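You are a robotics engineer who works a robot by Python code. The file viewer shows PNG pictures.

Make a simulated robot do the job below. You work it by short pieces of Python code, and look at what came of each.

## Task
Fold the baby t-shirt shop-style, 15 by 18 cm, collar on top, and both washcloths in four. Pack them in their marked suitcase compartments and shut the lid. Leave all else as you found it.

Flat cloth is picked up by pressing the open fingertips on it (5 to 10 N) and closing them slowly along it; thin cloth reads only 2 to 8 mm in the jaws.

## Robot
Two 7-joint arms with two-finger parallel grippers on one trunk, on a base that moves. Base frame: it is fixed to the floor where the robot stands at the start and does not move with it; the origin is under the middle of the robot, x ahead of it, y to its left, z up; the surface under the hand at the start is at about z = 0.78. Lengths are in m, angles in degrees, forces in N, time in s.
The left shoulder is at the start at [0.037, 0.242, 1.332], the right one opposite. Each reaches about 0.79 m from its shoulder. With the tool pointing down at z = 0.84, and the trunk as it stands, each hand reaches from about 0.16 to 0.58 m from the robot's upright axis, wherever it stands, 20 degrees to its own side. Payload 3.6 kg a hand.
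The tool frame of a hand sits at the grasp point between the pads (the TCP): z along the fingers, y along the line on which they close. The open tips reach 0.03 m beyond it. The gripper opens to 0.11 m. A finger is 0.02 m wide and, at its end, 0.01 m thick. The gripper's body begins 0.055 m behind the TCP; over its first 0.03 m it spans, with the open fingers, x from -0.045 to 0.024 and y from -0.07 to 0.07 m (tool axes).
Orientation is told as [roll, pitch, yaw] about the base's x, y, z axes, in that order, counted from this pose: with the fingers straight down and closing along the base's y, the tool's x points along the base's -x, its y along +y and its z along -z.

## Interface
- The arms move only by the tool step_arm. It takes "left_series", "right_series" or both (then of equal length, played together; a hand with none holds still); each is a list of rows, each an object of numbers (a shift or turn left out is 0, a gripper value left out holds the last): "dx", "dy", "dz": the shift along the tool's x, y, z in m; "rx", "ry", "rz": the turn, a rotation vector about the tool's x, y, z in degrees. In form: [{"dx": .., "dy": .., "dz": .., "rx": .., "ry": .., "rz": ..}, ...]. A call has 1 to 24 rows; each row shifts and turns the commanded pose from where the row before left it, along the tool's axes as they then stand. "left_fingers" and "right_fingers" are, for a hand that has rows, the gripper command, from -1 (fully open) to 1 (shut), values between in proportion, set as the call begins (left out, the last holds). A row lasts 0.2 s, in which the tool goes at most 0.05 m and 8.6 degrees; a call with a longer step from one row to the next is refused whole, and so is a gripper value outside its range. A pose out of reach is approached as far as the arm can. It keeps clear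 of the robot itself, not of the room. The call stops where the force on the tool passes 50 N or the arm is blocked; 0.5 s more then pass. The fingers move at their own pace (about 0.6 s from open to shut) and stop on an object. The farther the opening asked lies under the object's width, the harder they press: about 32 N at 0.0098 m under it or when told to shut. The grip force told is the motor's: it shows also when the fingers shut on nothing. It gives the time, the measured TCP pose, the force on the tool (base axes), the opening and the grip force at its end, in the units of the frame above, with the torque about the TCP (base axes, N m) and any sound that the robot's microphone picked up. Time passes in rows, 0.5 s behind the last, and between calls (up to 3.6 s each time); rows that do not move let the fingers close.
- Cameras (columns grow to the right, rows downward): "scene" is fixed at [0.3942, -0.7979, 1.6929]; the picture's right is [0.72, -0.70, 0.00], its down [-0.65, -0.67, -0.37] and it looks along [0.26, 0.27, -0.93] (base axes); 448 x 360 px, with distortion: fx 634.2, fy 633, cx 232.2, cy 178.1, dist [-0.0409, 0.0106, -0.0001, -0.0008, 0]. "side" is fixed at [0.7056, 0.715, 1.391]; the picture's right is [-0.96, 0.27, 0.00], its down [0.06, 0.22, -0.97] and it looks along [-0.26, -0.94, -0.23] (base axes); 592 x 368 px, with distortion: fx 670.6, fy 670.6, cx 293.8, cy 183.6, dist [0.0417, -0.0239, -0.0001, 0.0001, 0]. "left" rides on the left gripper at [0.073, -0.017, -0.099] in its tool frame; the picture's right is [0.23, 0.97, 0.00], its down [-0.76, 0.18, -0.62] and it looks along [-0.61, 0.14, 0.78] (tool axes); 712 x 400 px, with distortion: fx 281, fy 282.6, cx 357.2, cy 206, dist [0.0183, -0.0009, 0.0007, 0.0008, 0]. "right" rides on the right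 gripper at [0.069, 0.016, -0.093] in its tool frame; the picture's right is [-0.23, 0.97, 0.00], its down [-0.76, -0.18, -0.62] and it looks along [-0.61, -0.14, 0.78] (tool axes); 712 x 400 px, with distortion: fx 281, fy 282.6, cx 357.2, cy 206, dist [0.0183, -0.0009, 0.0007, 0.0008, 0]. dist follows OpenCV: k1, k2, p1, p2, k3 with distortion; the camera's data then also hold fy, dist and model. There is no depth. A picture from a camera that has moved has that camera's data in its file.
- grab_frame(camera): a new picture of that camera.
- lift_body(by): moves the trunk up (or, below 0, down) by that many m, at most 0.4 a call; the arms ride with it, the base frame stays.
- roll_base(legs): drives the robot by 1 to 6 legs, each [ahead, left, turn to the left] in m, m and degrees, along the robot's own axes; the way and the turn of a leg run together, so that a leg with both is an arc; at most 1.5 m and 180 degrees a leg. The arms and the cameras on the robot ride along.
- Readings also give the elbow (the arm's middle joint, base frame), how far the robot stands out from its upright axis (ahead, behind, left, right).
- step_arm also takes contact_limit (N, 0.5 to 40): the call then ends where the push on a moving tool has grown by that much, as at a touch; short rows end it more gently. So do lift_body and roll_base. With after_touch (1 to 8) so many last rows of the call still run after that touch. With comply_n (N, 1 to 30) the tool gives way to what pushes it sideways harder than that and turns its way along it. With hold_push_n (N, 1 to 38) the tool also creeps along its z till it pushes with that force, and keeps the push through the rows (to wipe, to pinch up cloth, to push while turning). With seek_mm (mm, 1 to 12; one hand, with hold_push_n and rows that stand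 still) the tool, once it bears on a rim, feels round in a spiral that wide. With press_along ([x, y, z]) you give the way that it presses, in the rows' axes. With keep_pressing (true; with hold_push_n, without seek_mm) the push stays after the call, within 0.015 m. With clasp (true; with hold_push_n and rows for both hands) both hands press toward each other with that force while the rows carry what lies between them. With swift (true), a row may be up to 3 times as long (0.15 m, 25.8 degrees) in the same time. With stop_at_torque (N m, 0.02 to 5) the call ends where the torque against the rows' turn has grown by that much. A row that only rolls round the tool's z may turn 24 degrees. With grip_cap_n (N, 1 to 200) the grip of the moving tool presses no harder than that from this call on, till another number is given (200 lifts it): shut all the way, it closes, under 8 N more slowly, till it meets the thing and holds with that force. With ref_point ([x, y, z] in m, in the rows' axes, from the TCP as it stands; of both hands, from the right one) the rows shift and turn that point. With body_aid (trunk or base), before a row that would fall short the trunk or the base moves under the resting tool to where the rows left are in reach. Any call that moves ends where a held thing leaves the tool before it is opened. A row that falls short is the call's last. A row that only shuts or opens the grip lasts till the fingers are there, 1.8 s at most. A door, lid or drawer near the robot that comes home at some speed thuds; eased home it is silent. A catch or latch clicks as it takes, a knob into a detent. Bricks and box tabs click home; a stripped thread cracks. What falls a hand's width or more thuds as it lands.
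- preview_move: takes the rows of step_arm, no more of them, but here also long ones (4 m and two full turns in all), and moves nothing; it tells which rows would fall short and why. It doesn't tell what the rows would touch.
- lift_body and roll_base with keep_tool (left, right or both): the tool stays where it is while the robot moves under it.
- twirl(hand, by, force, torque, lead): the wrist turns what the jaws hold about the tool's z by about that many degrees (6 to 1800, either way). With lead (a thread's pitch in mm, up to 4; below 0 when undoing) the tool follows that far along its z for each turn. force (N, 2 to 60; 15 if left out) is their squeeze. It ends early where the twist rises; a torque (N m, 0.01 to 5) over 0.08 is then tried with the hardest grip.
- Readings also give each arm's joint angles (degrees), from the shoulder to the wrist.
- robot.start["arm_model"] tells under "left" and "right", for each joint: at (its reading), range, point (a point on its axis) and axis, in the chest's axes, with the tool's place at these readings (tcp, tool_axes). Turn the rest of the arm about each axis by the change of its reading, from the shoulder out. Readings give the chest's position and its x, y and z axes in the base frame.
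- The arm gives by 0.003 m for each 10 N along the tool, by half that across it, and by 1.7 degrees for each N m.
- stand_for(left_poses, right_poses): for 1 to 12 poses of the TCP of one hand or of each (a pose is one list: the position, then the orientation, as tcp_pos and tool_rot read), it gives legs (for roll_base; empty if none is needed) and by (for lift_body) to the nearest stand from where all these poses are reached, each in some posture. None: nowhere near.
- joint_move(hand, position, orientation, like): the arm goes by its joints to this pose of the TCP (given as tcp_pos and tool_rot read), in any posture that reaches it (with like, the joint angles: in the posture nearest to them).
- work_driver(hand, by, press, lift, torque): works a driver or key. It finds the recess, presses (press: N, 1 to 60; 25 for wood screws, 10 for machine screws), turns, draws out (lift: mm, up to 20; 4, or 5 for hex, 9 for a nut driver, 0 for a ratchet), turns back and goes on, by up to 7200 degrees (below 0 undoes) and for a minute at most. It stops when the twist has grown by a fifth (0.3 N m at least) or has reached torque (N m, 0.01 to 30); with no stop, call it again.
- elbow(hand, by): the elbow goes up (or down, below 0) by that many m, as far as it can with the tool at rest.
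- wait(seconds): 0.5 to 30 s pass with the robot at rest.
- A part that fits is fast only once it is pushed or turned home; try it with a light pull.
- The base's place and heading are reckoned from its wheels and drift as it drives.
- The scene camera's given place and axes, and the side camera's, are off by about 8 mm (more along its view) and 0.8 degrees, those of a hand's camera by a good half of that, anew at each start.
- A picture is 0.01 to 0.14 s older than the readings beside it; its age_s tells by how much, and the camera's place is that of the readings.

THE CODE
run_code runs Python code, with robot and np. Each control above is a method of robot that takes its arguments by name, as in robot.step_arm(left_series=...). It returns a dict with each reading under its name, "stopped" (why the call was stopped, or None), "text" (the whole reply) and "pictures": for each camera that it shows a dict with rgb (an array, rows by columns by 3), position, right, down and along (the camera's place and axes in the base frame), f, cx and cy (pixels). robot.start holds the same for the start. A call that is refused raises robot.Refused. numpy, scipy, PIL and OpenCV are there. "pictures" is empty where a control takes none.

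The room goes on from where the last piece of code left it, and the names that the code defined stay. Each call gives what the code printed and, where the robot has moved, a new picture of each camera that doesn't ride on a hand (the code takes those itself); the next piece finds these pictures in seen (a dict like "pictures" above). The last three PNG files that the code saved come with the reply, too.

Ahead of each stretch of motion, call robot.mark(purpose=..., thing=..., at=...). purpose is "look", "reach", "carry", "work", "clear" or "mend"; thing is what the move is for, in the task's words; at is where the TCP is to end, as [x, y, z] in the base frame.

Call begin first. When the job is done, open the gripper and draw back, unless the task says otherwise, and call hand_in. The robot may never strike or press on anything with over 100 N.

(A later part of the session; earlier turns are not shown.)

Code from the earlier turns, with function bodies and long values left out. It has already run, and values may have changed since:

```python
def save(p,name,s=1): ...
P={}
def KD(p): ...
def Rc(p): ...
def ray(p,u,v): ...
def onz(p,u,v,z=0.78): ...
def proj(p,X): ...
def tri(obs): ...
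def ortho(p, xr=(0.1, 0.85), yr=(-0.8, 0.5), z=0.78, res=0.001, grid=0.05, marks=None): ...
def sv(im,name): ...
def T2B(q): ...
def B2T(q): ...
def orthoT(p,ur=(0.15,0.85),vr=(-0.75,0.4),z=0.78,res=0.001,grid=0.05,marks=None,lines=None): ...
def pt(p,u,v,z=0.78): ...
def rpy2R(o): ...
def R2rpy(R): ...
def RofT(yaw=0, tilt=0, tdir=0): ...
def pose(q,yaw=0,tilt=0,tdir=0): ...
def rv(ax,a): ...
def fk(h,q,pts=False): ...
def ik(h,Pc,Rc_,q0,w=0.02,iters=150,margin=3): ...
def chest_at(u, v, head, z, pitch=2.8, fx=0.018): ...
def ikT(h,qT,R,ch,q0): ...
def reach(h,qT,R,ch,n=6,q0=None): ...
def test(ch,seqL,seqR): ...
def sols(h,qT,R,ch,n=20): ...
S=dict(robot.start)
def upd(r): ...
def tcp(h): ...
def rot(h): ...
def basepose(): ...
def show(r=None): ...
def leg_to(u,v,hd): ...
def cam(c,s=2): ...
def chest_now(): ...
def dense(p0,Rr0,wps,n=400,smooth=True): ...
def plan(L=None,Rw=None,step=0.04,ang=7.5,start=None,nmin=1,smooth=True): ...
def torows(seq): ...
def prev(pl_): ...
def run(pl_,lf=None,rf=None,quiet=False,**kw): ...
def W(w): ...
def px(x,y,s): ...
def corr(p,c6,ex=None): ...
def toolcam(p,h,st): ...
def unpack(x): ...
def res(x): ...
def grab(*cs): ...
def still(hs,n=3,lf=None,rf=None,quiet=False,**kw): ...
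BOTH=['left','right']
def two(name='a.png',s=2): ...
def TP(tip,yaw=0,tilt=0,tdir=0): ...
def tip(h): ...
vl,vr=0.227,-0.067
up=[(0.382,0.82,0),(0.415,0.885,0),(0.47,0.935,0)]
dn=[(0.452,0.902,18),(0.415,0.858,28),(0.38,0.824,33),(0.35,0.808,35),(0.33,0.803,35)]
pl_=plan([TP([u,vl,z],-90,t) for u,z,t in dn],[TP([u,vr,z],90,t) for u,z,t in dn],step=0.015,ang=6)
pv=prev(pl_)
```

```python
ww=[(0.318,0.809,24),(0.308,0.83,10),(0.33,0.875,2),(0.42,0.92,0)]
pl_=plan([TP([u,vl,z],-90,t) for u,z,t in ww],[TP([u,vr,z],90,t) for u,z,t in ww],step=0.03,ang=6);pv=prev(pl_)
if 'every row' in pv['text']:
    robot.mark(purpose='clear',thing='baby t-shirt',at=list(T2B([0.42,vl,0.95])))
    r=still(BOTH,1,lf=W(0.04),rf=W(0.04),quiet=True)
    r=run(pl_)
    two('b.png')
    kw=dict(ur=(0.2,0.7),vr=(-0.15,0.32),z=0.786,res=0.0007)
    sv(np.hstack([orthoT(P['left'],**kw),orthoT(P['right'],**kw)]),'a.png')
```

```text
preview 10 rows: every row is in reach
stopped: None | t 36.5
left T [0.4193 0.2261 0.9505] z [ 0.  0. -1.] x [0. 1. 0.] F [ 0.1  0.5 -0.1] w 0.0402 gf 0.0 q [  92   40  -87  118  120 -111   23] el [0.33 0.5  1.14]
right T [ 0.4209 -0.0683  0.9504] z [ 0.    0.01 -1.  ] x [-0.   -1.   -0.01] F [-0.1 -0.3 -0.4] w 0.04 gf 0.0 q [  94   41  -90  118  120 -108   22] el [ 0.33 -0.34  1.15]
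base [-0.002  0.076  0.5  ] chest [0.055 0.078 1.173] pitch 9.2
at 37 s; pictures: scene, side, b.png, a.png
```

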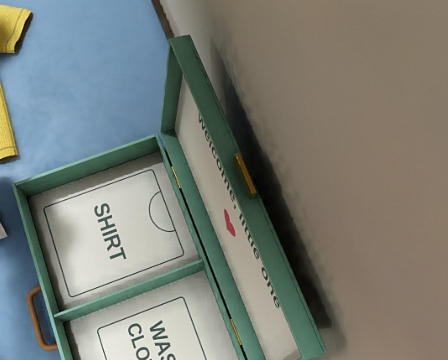

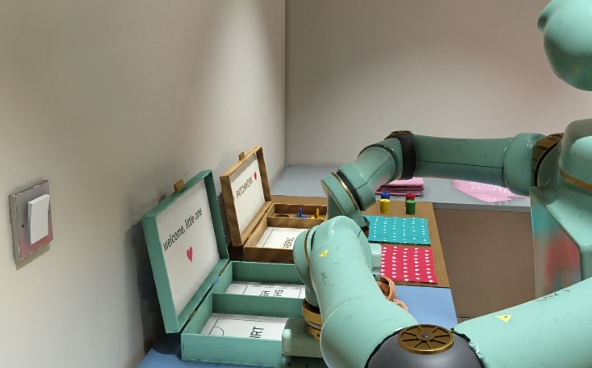

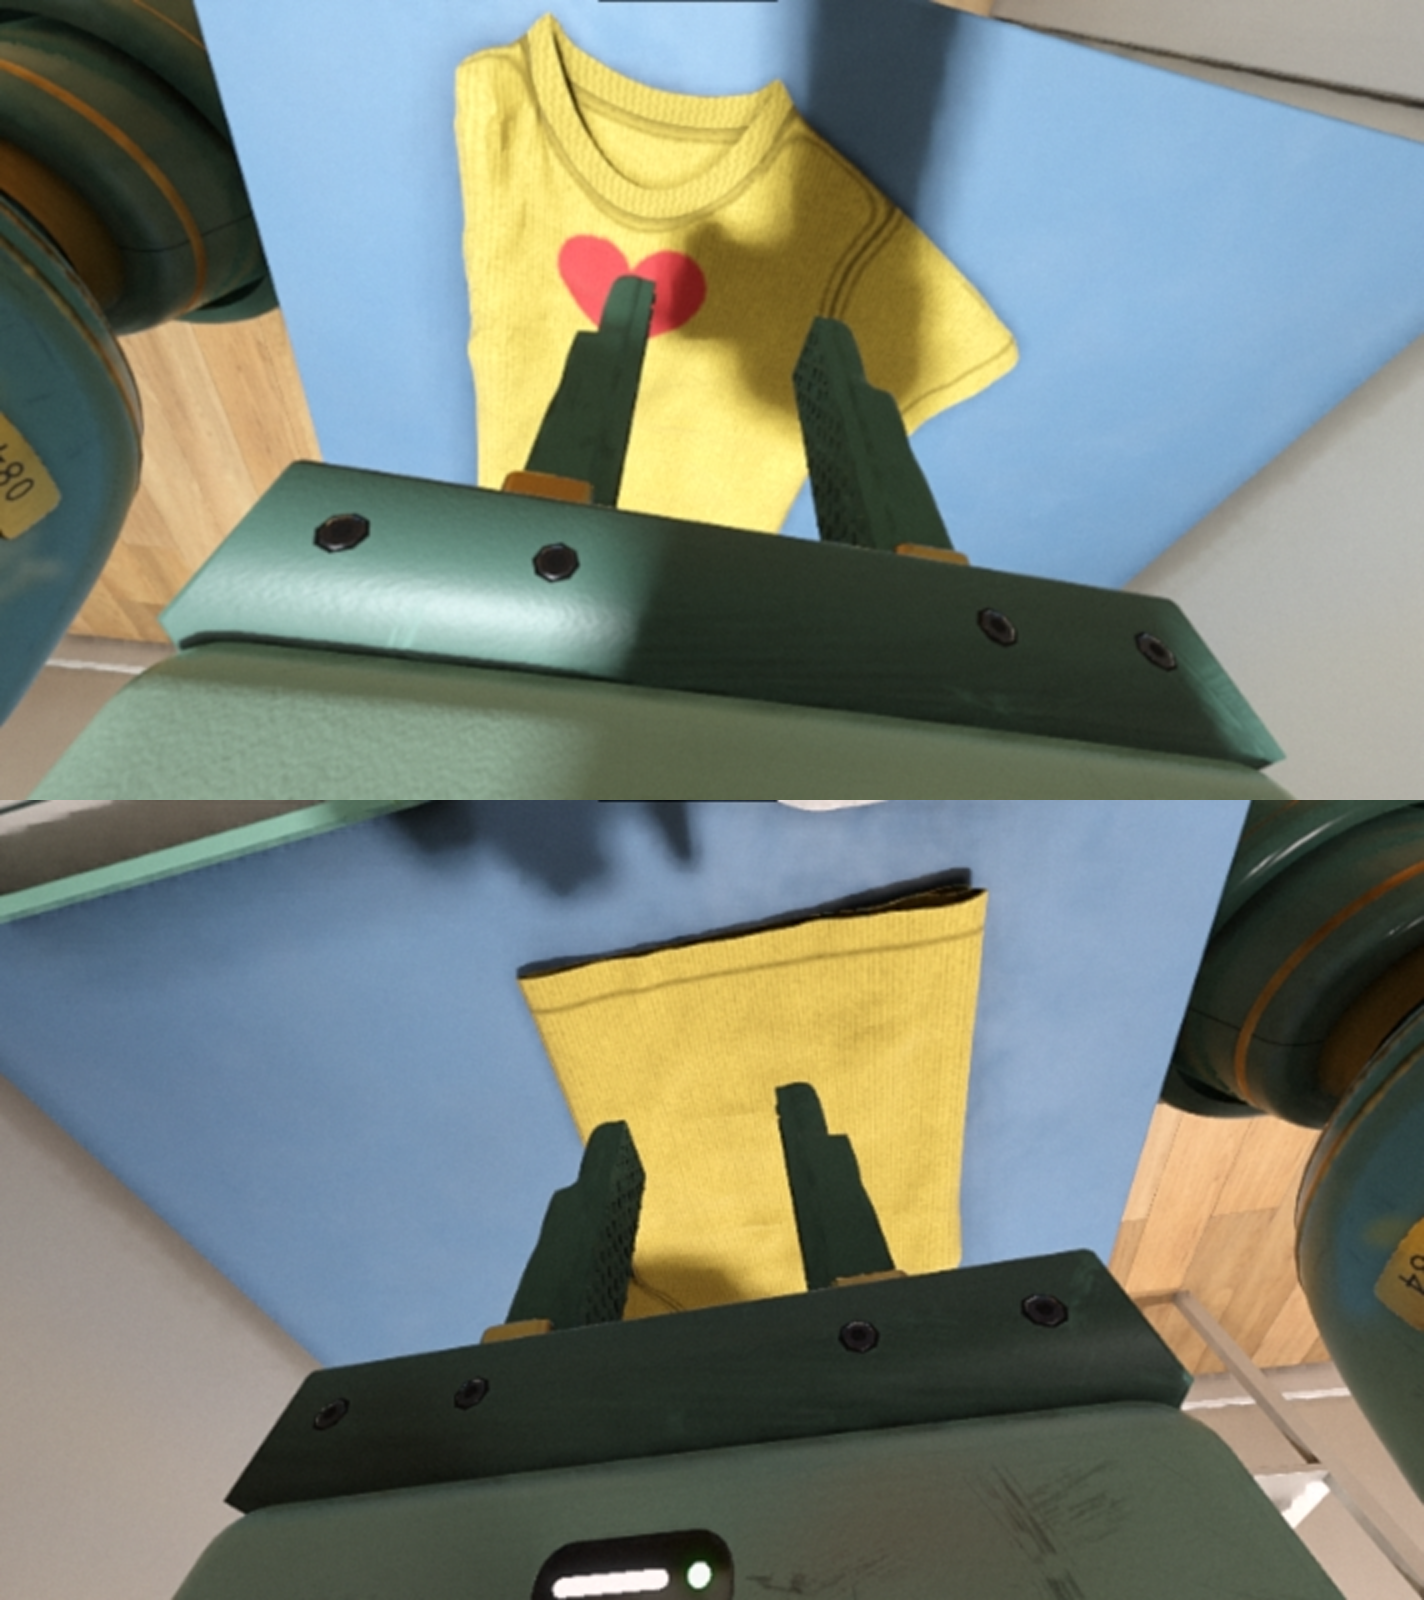

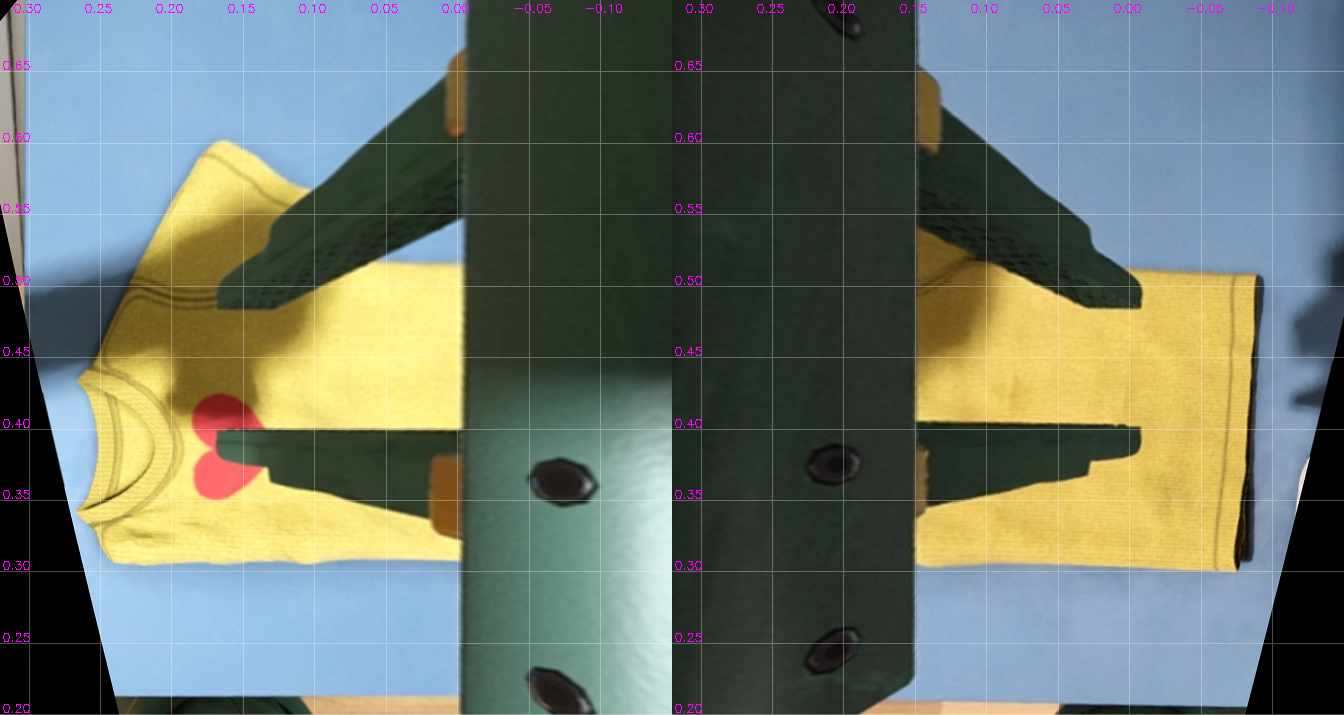

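```python
vl,vr=0.223,-0.066
robot.mark(purpose='reach',thing='baby t-shirt',at=list(T2B([0.463,vl,0.812])))
r=run(plan([([0.457,vl,0.88],RofT(-90)),([0.463,vl,0.822],RofT(-90))],[([0.453,vr,0.88],RofT(90)),([0.458,vr,0.822],RofT(90))],step=0.03),lf=W(0.04),rf=W(0.04),quiet=True)
r=still(BOTH,6,hold_push_n=8)
fl,fr=S['left_contact_force'][2],S['right_contact_force'][2]
if min(fl,fr)<5: r=still(BOTH,2,hold_push_n=8)
r=still(BOTH,6,lf=1,rf=1,hold_push_n=8,grip_cap_n=30)
two()
```

```text
stopped: None | t 40.1
left T [0.4631 0.2232 0.8131] z [ 0.01  0.   -1.  ] x [0. 1. 0.] F [0.3 1.1 8. ] w 0.0402 gf 0.0 q [  73   34  -86   99   97 -100    6] el [0.32 0.47 1.05]
right T [ 0.4576 -0.0663  0.8119] z [-0.  0. -1.] x [ 0. -1. -0.] F [1.3 0.2 7.9] w 0.04 gf 0.1 q [ 76  35 -91 101  98 -96   7] el [ 0.33 -0.32  1.06]
base [-0.002  0.076  0.6  ] chest [0.055 0.078 1.173] pitch 9.2
stopped: None | t 46.3
left T [0.4632 0.2225 0.813 ] z [ 0. -0. -1.] x [ 0.  1. -0.] F [-1.   1.2  7.6] w 0.004 gf 12.1 q [  73   34  -86   99   97 -100    6] el [0.32 0.47 1.05]
right T [ 0.4574 -0.0662  0.8119] z [ 0.  0. -1.] x [-0. -1. -0.] F [-0.7  0.9  7.5] w 0.0036 gf 32.1 q [ 76  35 -91 101  97 -96   7] el [ 0.33 -0.32  1.06]
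base [-0.002  0.076  0.5  ] chest [0.054 0.078 1.172] pitch 9.2
at 46 s; pictures: scene, side, a.png
```

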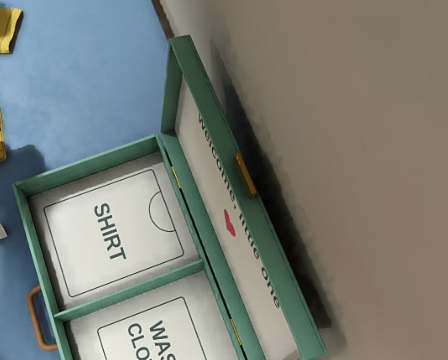

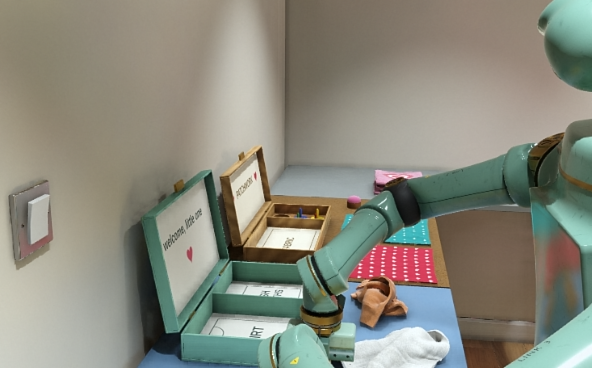

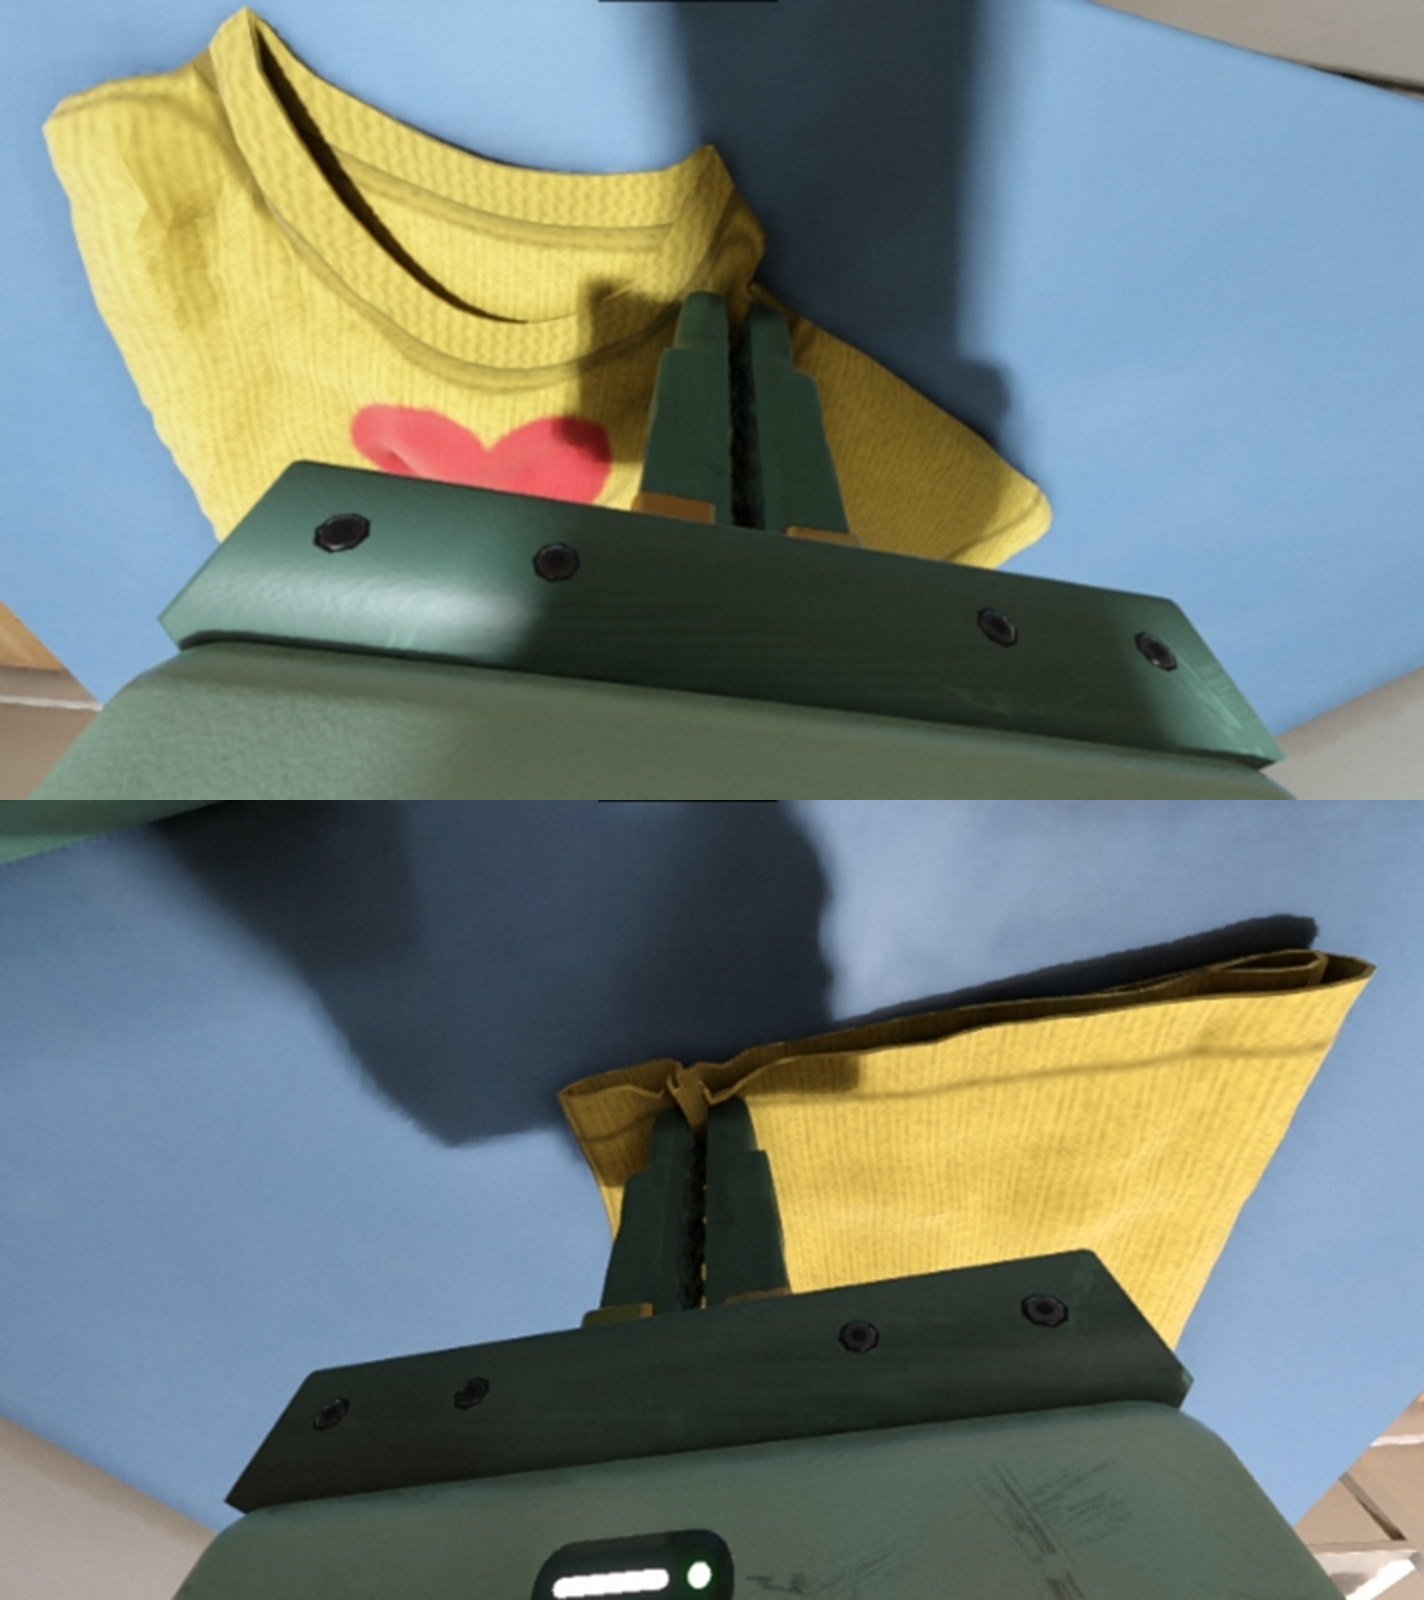

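```python
up=[(0.453,0.822),(0.422,0.873),(0.375,0.908),(0.328,0.92)]
robot.mark(purpose='work',thing='baby t-shirt',at=list(T2B([0.464,vl,0.828])))
pl_=plan([TP([u,vl+0.001,z],-90) for u,z in up],[TP([u-0.005,vr-0.001,z],90) for u,z in up],step=0.02);pv=prev(pl_)
if 'every row' in pv['text']:
    r=run(pl_);two()
```

```text
preview 11 rows: every row is in reach
stopped: None | t 49.0
left T [0.3282 0.2239 0.9459] z [-0.01 -0.   -1.  ] x [-0.  1. -0.] F [ 0.4 -0.2 -0.1] w 0.0038 gf 11.5 q [  93   43  -91  137  118 -109   39] el [0.32 0.51 1.14]
right T [ 0.3234 -0.0668  0.946 ] z [-0. -0. -1.] x [-0. -1.  0.] F [ 0.2  0.6 -0.3] w 0.0036 gf 31.9 q [  96   43  -95  138  117 -106   39] el [ 0.32 -0.36  1.15]
base [-0.002  0.076  0.5  ] chest [0.056 0.078 1.172] pitch 9.3
at 49 s; pictures: scene, side, a.png
```

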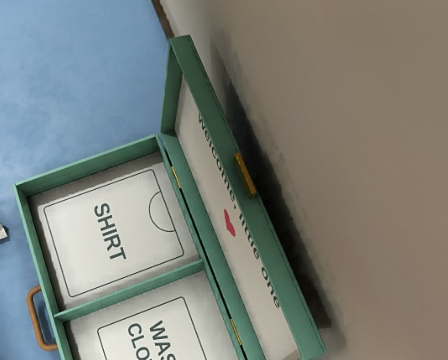

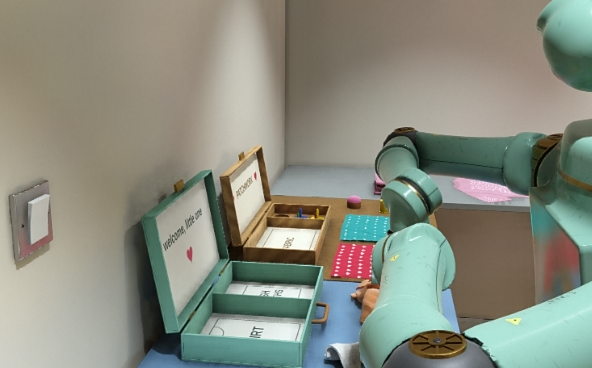

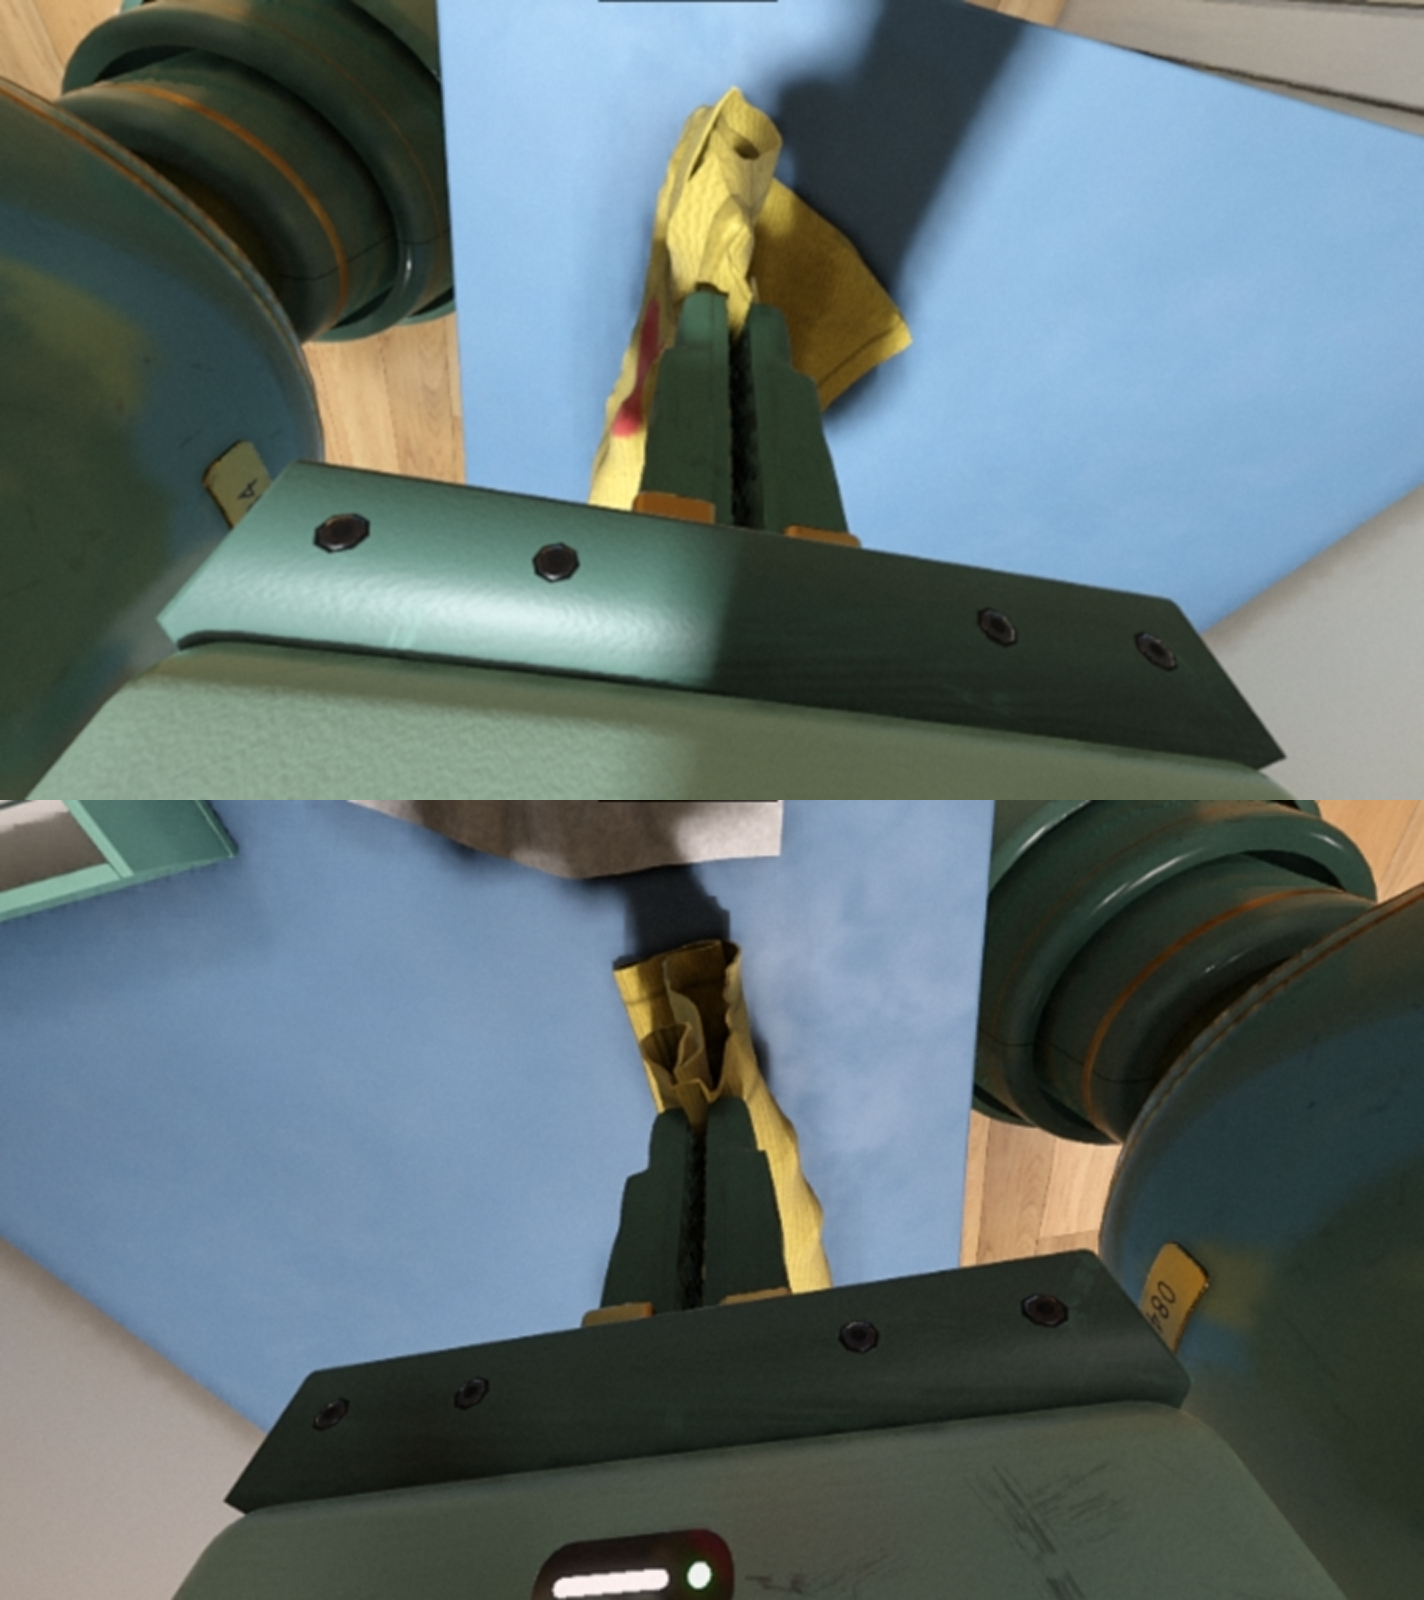

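```python
def pq(c,x,y,z=0.784,s=2):
    uv=px(x,y,s); return pt(P[c] if isinstance(c,str) else c,uv[0],uv[1],z)
print('hem flap corner',pq('right',614,168),'foot',pq('right',738,146,0.79))
print('sleeve tip',pq('left',912,345),'sleeve low',pq('left',825,408))
kw=dict(ur=(0.22,0.52),vr=(-0.12,0.3),z=0.785,res=0.0006)
sv(np.hstack([orthoT(P['left'],**kw),orthoT(P['right'],**kw)]),'a.png')
```

```text
hem flap corner [ 0.3641 -0.0835  0.784 ] foot [ 0.3075 -0.0809  0.79  ]
sleeve tip [0.4465 0.1627 0.784 ] sleeve low [0.4161 0.1114 0.784 ]
at 49 s; pictures: a.png
```

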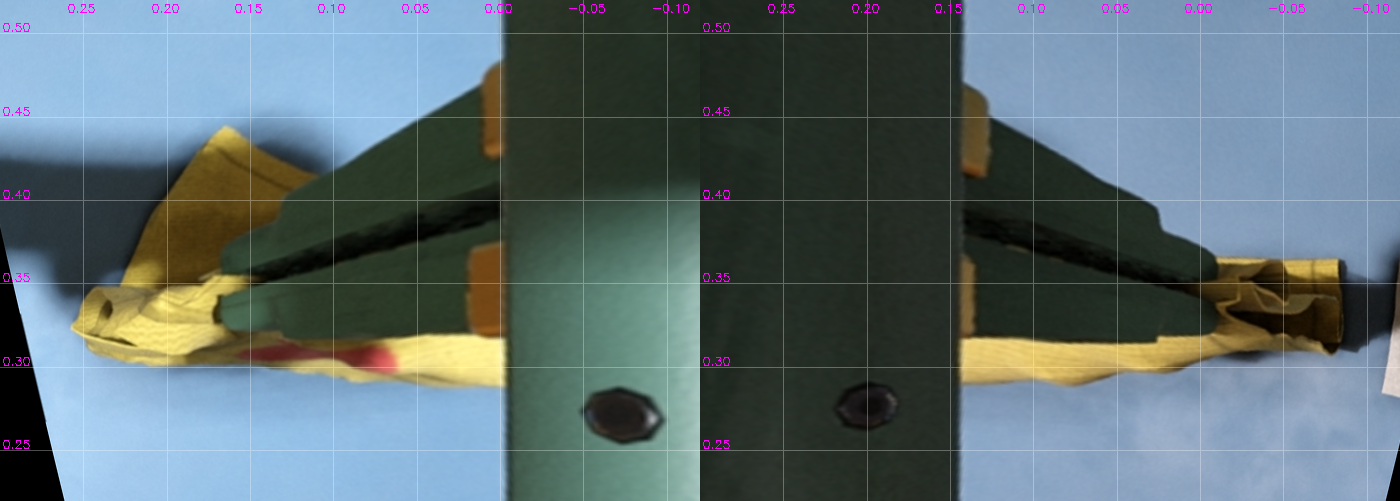

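```python
dn=[(0.332,0.897,15),(0.365,0.86,27),(0.402,0.826,33),(0.428,0.81,35),(0.447,0.805,35)]
pl_=plan([TP([u,vl+0.001,z],-90,t,180) for u,z,t in dn],[TP([u-0.005,vr-0.001,z-0.002],90,t,180) for u,z,t in dn],step=0.015,ang=6);pv=prev(pl_)
if 'every row' in pv['text']:
    r=run(pl_);two()
```

```text
preview 14 rows: every row is in reach
stopped: None | t 53.2
left T [0.4641 0.2246 0.8302] z [-0.57  0.   -0.82] x [-0.    1.    0.01] F [-0.2 -0.2  0.2] w 0.0036 gf 11.6 q [  80   20  -92   64  144 -124   -2] el [0.36 0.4  1.07]
right T [ 0.4595 -0.0669  0.8274] z [-0.57  0.   -0.82] x [ 0. -1. -0.] F [-0.   0.8 -0.1] w 0.0034 gf 32.2 q [  82   21  -96   66  145 -119   -5] el [ 0.36 -0.25  1.08]
base [-0.002  0.076  0.5  ] chest [0.055 0.078 1.174] pitch 9.2
at 53 s; pictures: scene, side, a.png
```

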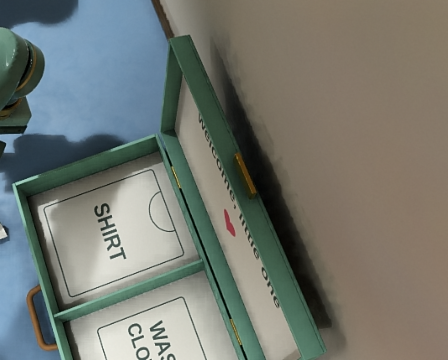

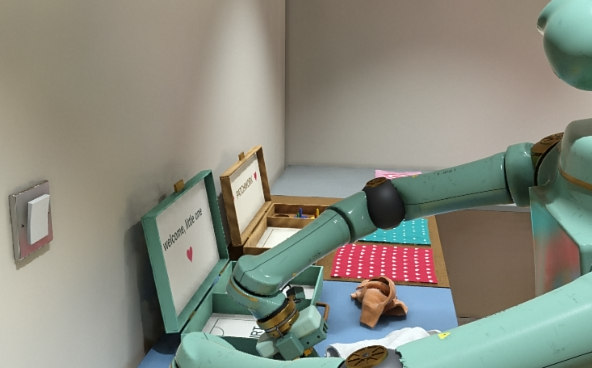

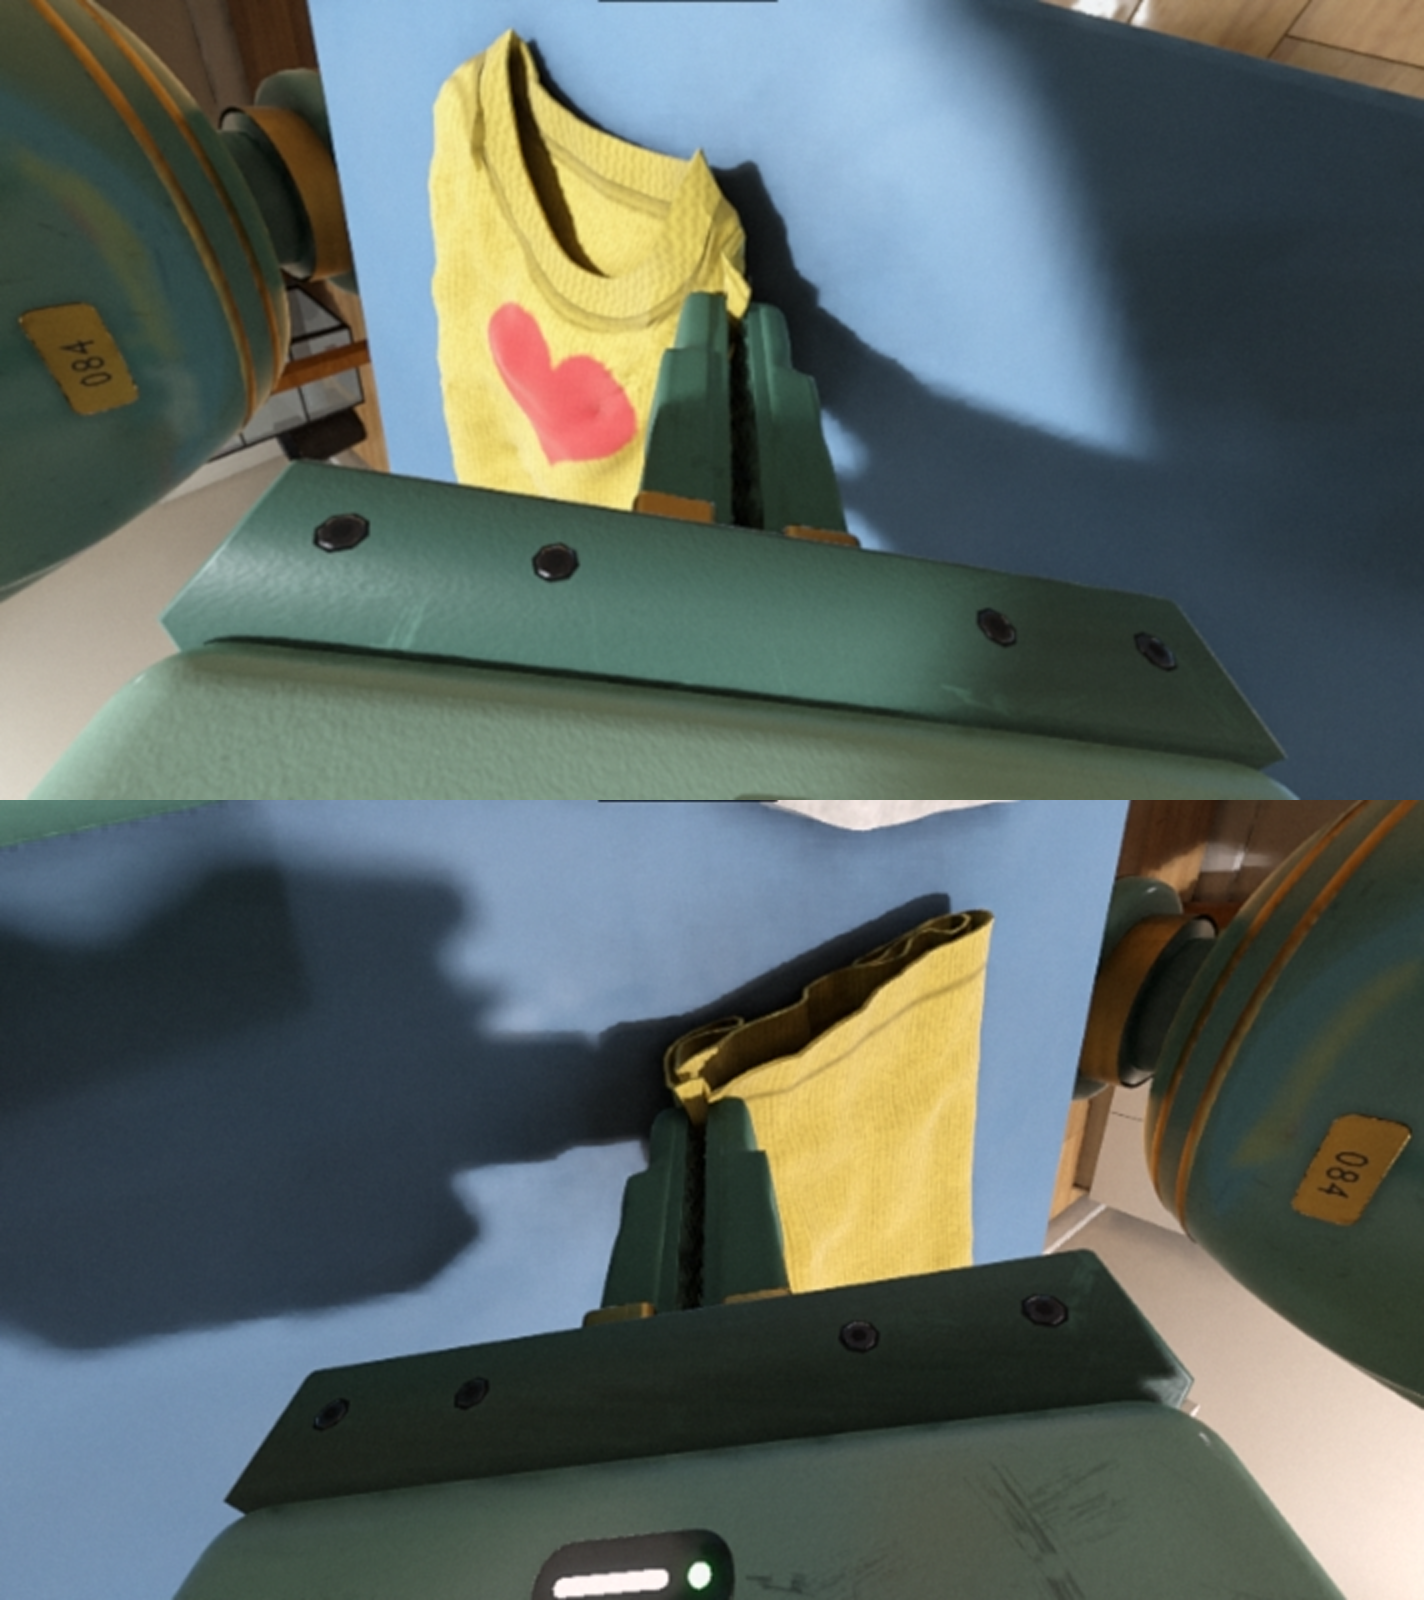

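```python
ww=[(0.462,0.813,27),(0.472,0.838,15)]
Lw=[TP([u,vl,z],-90,t,180) for u,z,t in ww]+[TP([0.44,0.215,0.90],-85,0),TP([0.39,0.2,0.93],-80,0)]
Rw=[TP([u-0.005,vr,z],90,t,180) for u,z,t in ww]+[TP([0.455,-0.06,0.90],93,0),TP([0.43,-0.045,0.93],100,0)]
pl_=plan(Lw,Rw,step=0.03,ang=7);pv=prev(pl_)
if 'every row' in pv['text']:
    robot.mark(purpose='clear',thing='baby t-shirt',at=list(T2B([0.39,0.2,0.96])))
    r=still(BOTH,1,lf=W(0.04),rf=W(0.04),quiet=True)
    r=run(pl_)
    two('b.png')
    kw=dict(ur=(0.25,0.53),vr=(-0.12,0.3),z=0.795,res=0.0005)
    sv(np.vstack([orthoT(P['left'],**kw),orthoT(P['right'],**kw)]),'a.png')
    for t in [0,8,15]:
        prev(plan([TP([0.332,0.08,0.86],0,t,0),TP([0.332,0.08,0.79],0,t,0)],[TP([0.438,0.08,0.86],180,t,180),TP([0.438,0.08,0.79],180,t,180)]))
```

```text
preview 8 rows: every row is in reach
stopped: None | t 55.8
left T [0.3906 0.2006 0.9599] z [-0. -0. -1.] x [-0.18  0.98  0.  ] F [ 0.4  0.1 -0.1] w 0.0396 gf 0.2 q [  97   37  -91  123  122 -108   40] el [0.34 0.49 1.16]
right T [ 0.4304 -0.0443  0.9599] z [ 0. -0. -1.] x [ 0.18 -0.98  0.  ] F [0.3 0.  0.3] w 0.0404 gf 0.1 q [  96   36  -90  115  122 -109   14] el [ 0.35 -0.32  1.16]
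base [-0.002  0.076  0.5  ] chest [0.056 0.078 1.172] pitch 9.3
preview 13 rows: every row is in reach
preview 13 rows: every row is in reach
preview 13 rows: every row is in reach
at 56 s; pictures: scene, side, b.png, a.png
```

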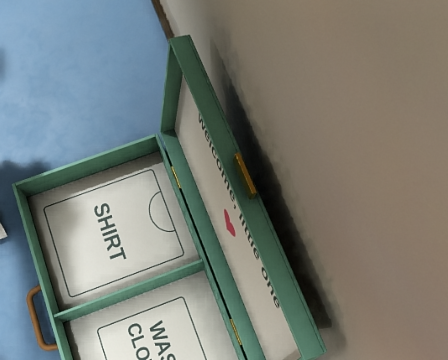

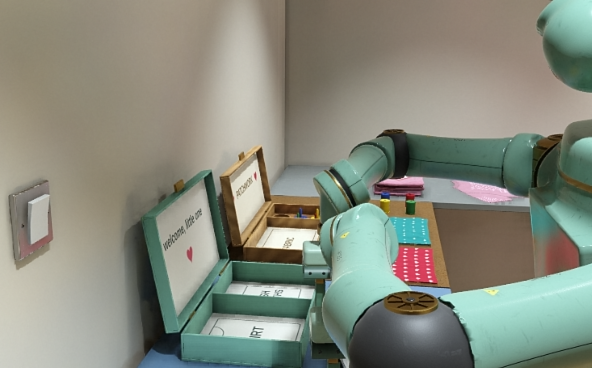

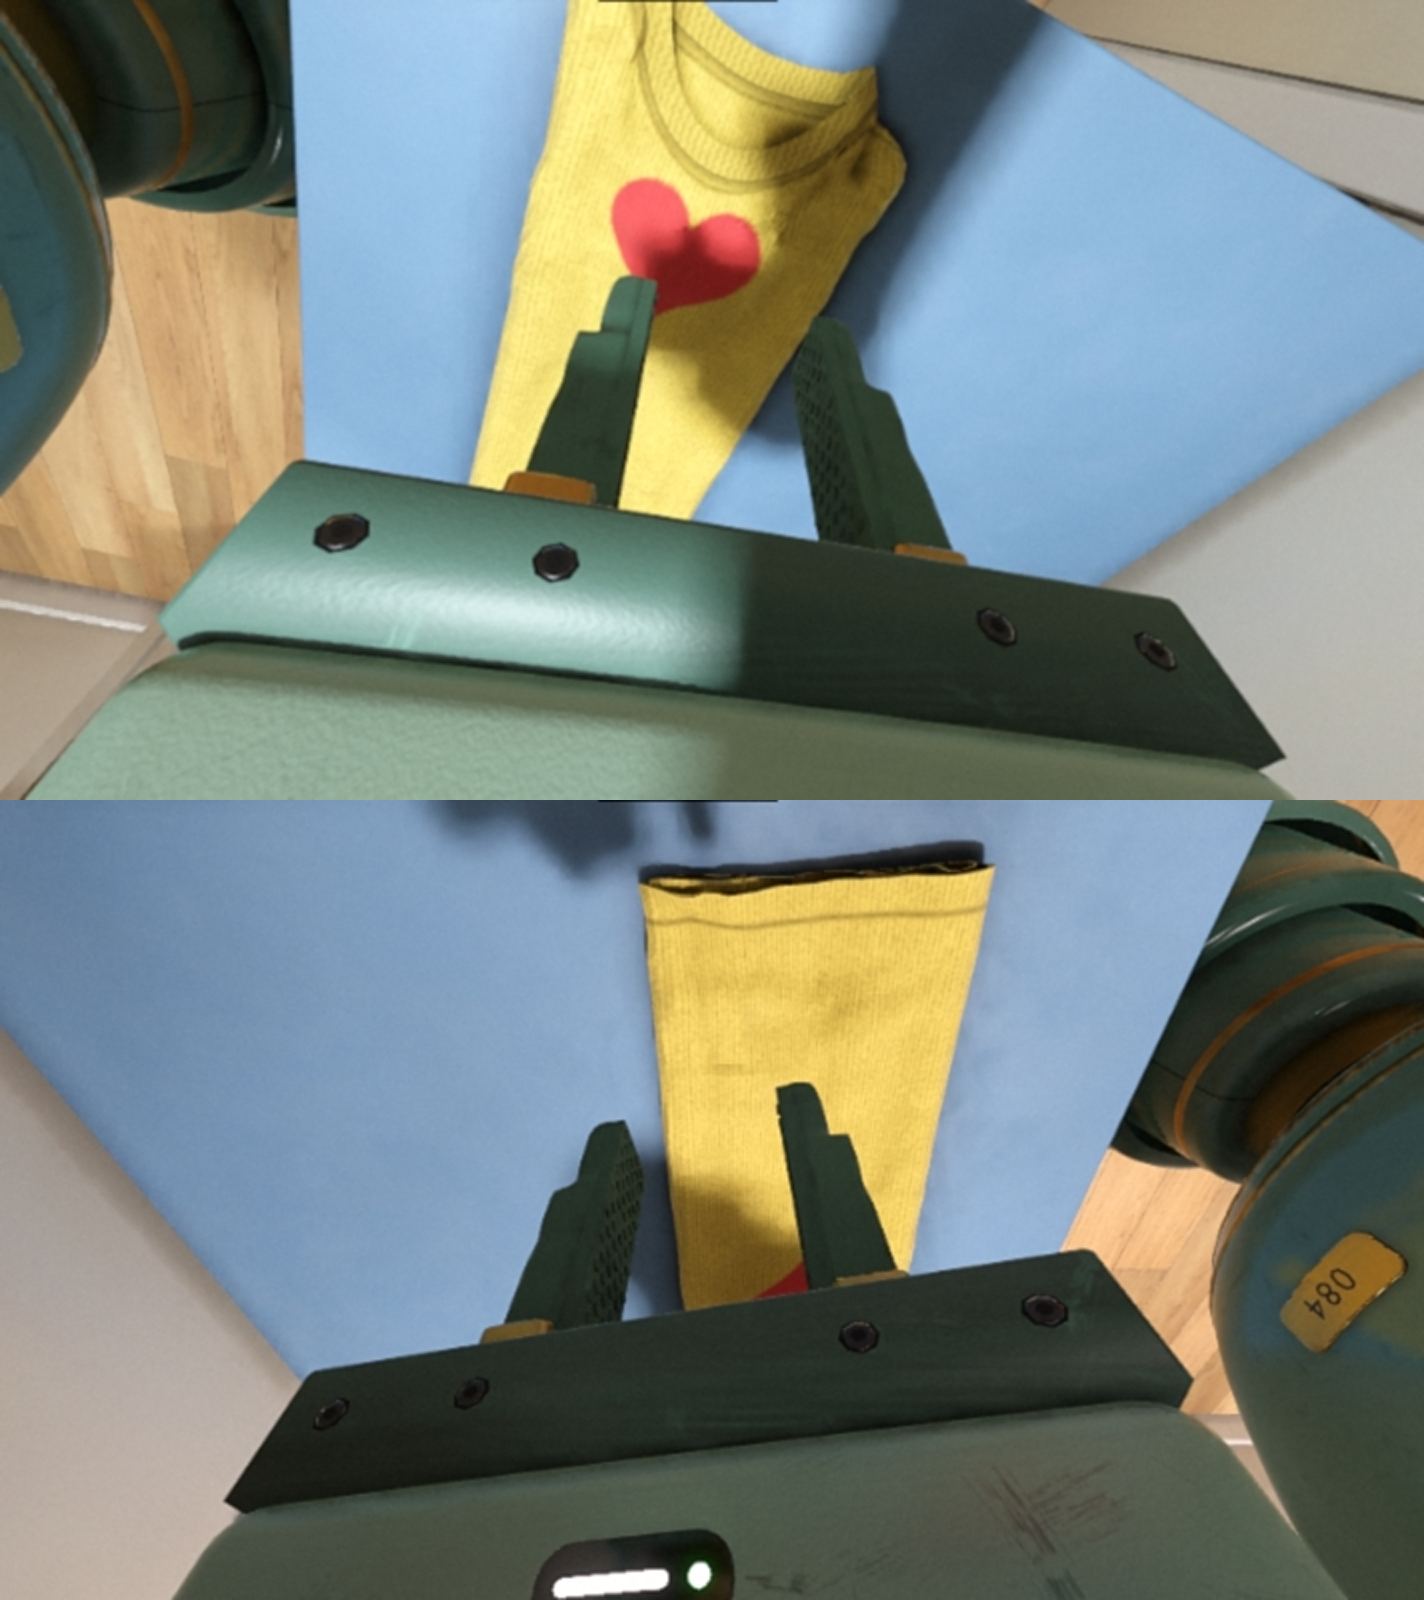

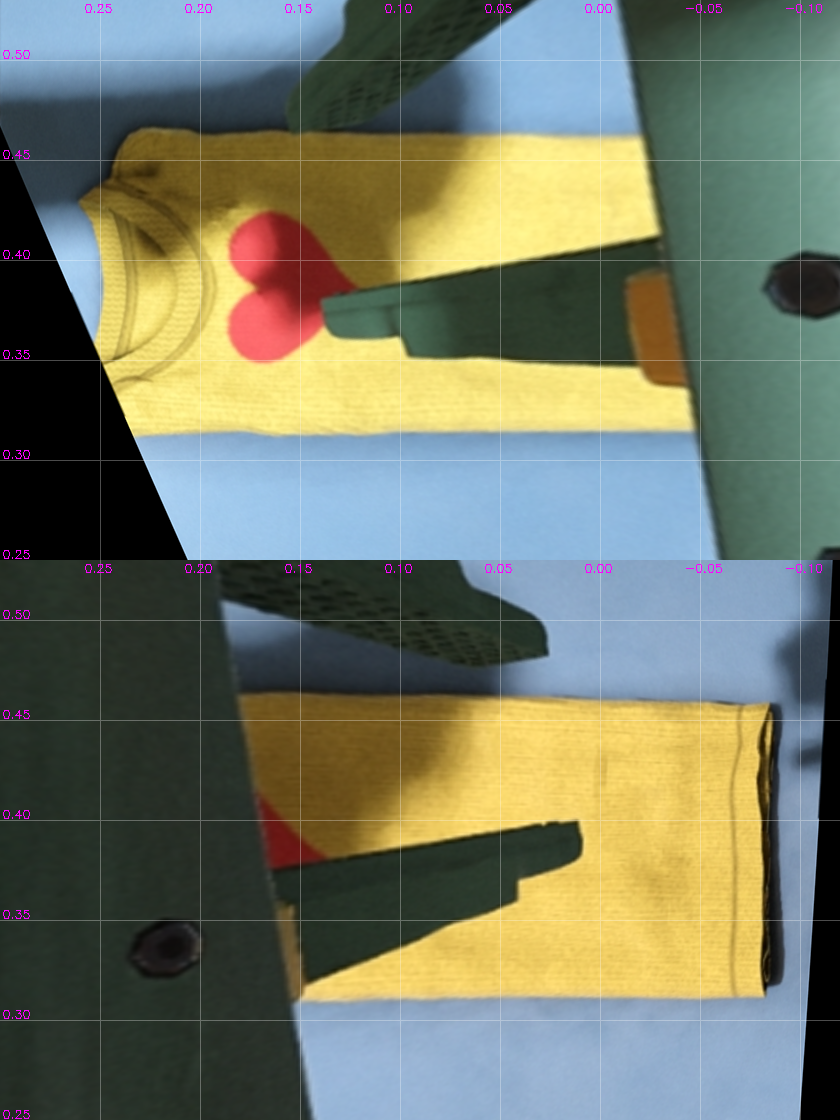

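```python
Lw=[TP([0.335,0.165,0.885],-10,6,0),TP([0.33,0.085,0.84],0,6,0),TP([0.335,0.078,0.802],0,6,0)]
Rw=[TP([0.452,-0.01,0.885],170,6,180),TP([0.444,0.071,0.84],180,6,180),TP([0.439,0.078,0.802],180,6,180)]
pl_=plan(Lw,Rw,step=0.03,ang=8);pv=prev(pl_)
if 'every row' in pv['text']:
    robot.mark(purpose='reach',thing='baby t-shirt',at=list(T2B([0.332,0.078,0.815])))
    r=run(pl_,lf=W(0.055),rf=W(0.055))
    if not r['stopped']:
        r=still(BOTH,8,hold_push_n=9)
    two()
```

```text
preview 14 rows: every row is in reach
stopped: None | t 59.0
left T [0.3325 0.0778 0.8323] z [ 0.1   0.   -0.99] x [-0.99  0.   -0.1 ] F [0.4 0.2 0.4] w 0.0548 gf 0.1 q [  88   10 -109  115   93  -94  139] el [0.38 0.35 1.1 ]
right T [0.4415 0.0784 0.8313] z [-0.11 -0.01 -0.99] x [ 0.99 -0.   -0.11] F [0.1 0.1 0. ] w 0.0554 gf 0.0 q [  71   10  -81   86  106 -114  -68] el [ 0.35 -0.19  1.03]
base [-0.002  0.076  0.5  ] chest [0.056 0.079 1.173] pitch 9.3
stopped: None | t 61.2
left T [0.3339 0.0773 0.8151] z [ 0.11 -0.   -0.99] x [-0.99  0.   -0.11] F [-0.8  2.1  9.6] w 0.0546 gf 0.0 q [  85   10 -110  113   90  -93  137] el [0.37 0.35 1.08]
right T [0.4398 0.0776 0.8133] z [-0.1   0.   -0.99] x [ 0.99 -0.   -0.1 ] F [2.  0.4 8.3] w 0.0554 gf 0.1 q [  69   10  -81   85  102 -112  -71] el [ 0.35 -0.19  1.02]
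base [-0.002  0.076  0.6  ] chest [0.055 0.079 1.173] pitch 9.2
at 61 s; pictures: scene, side, a.png
```

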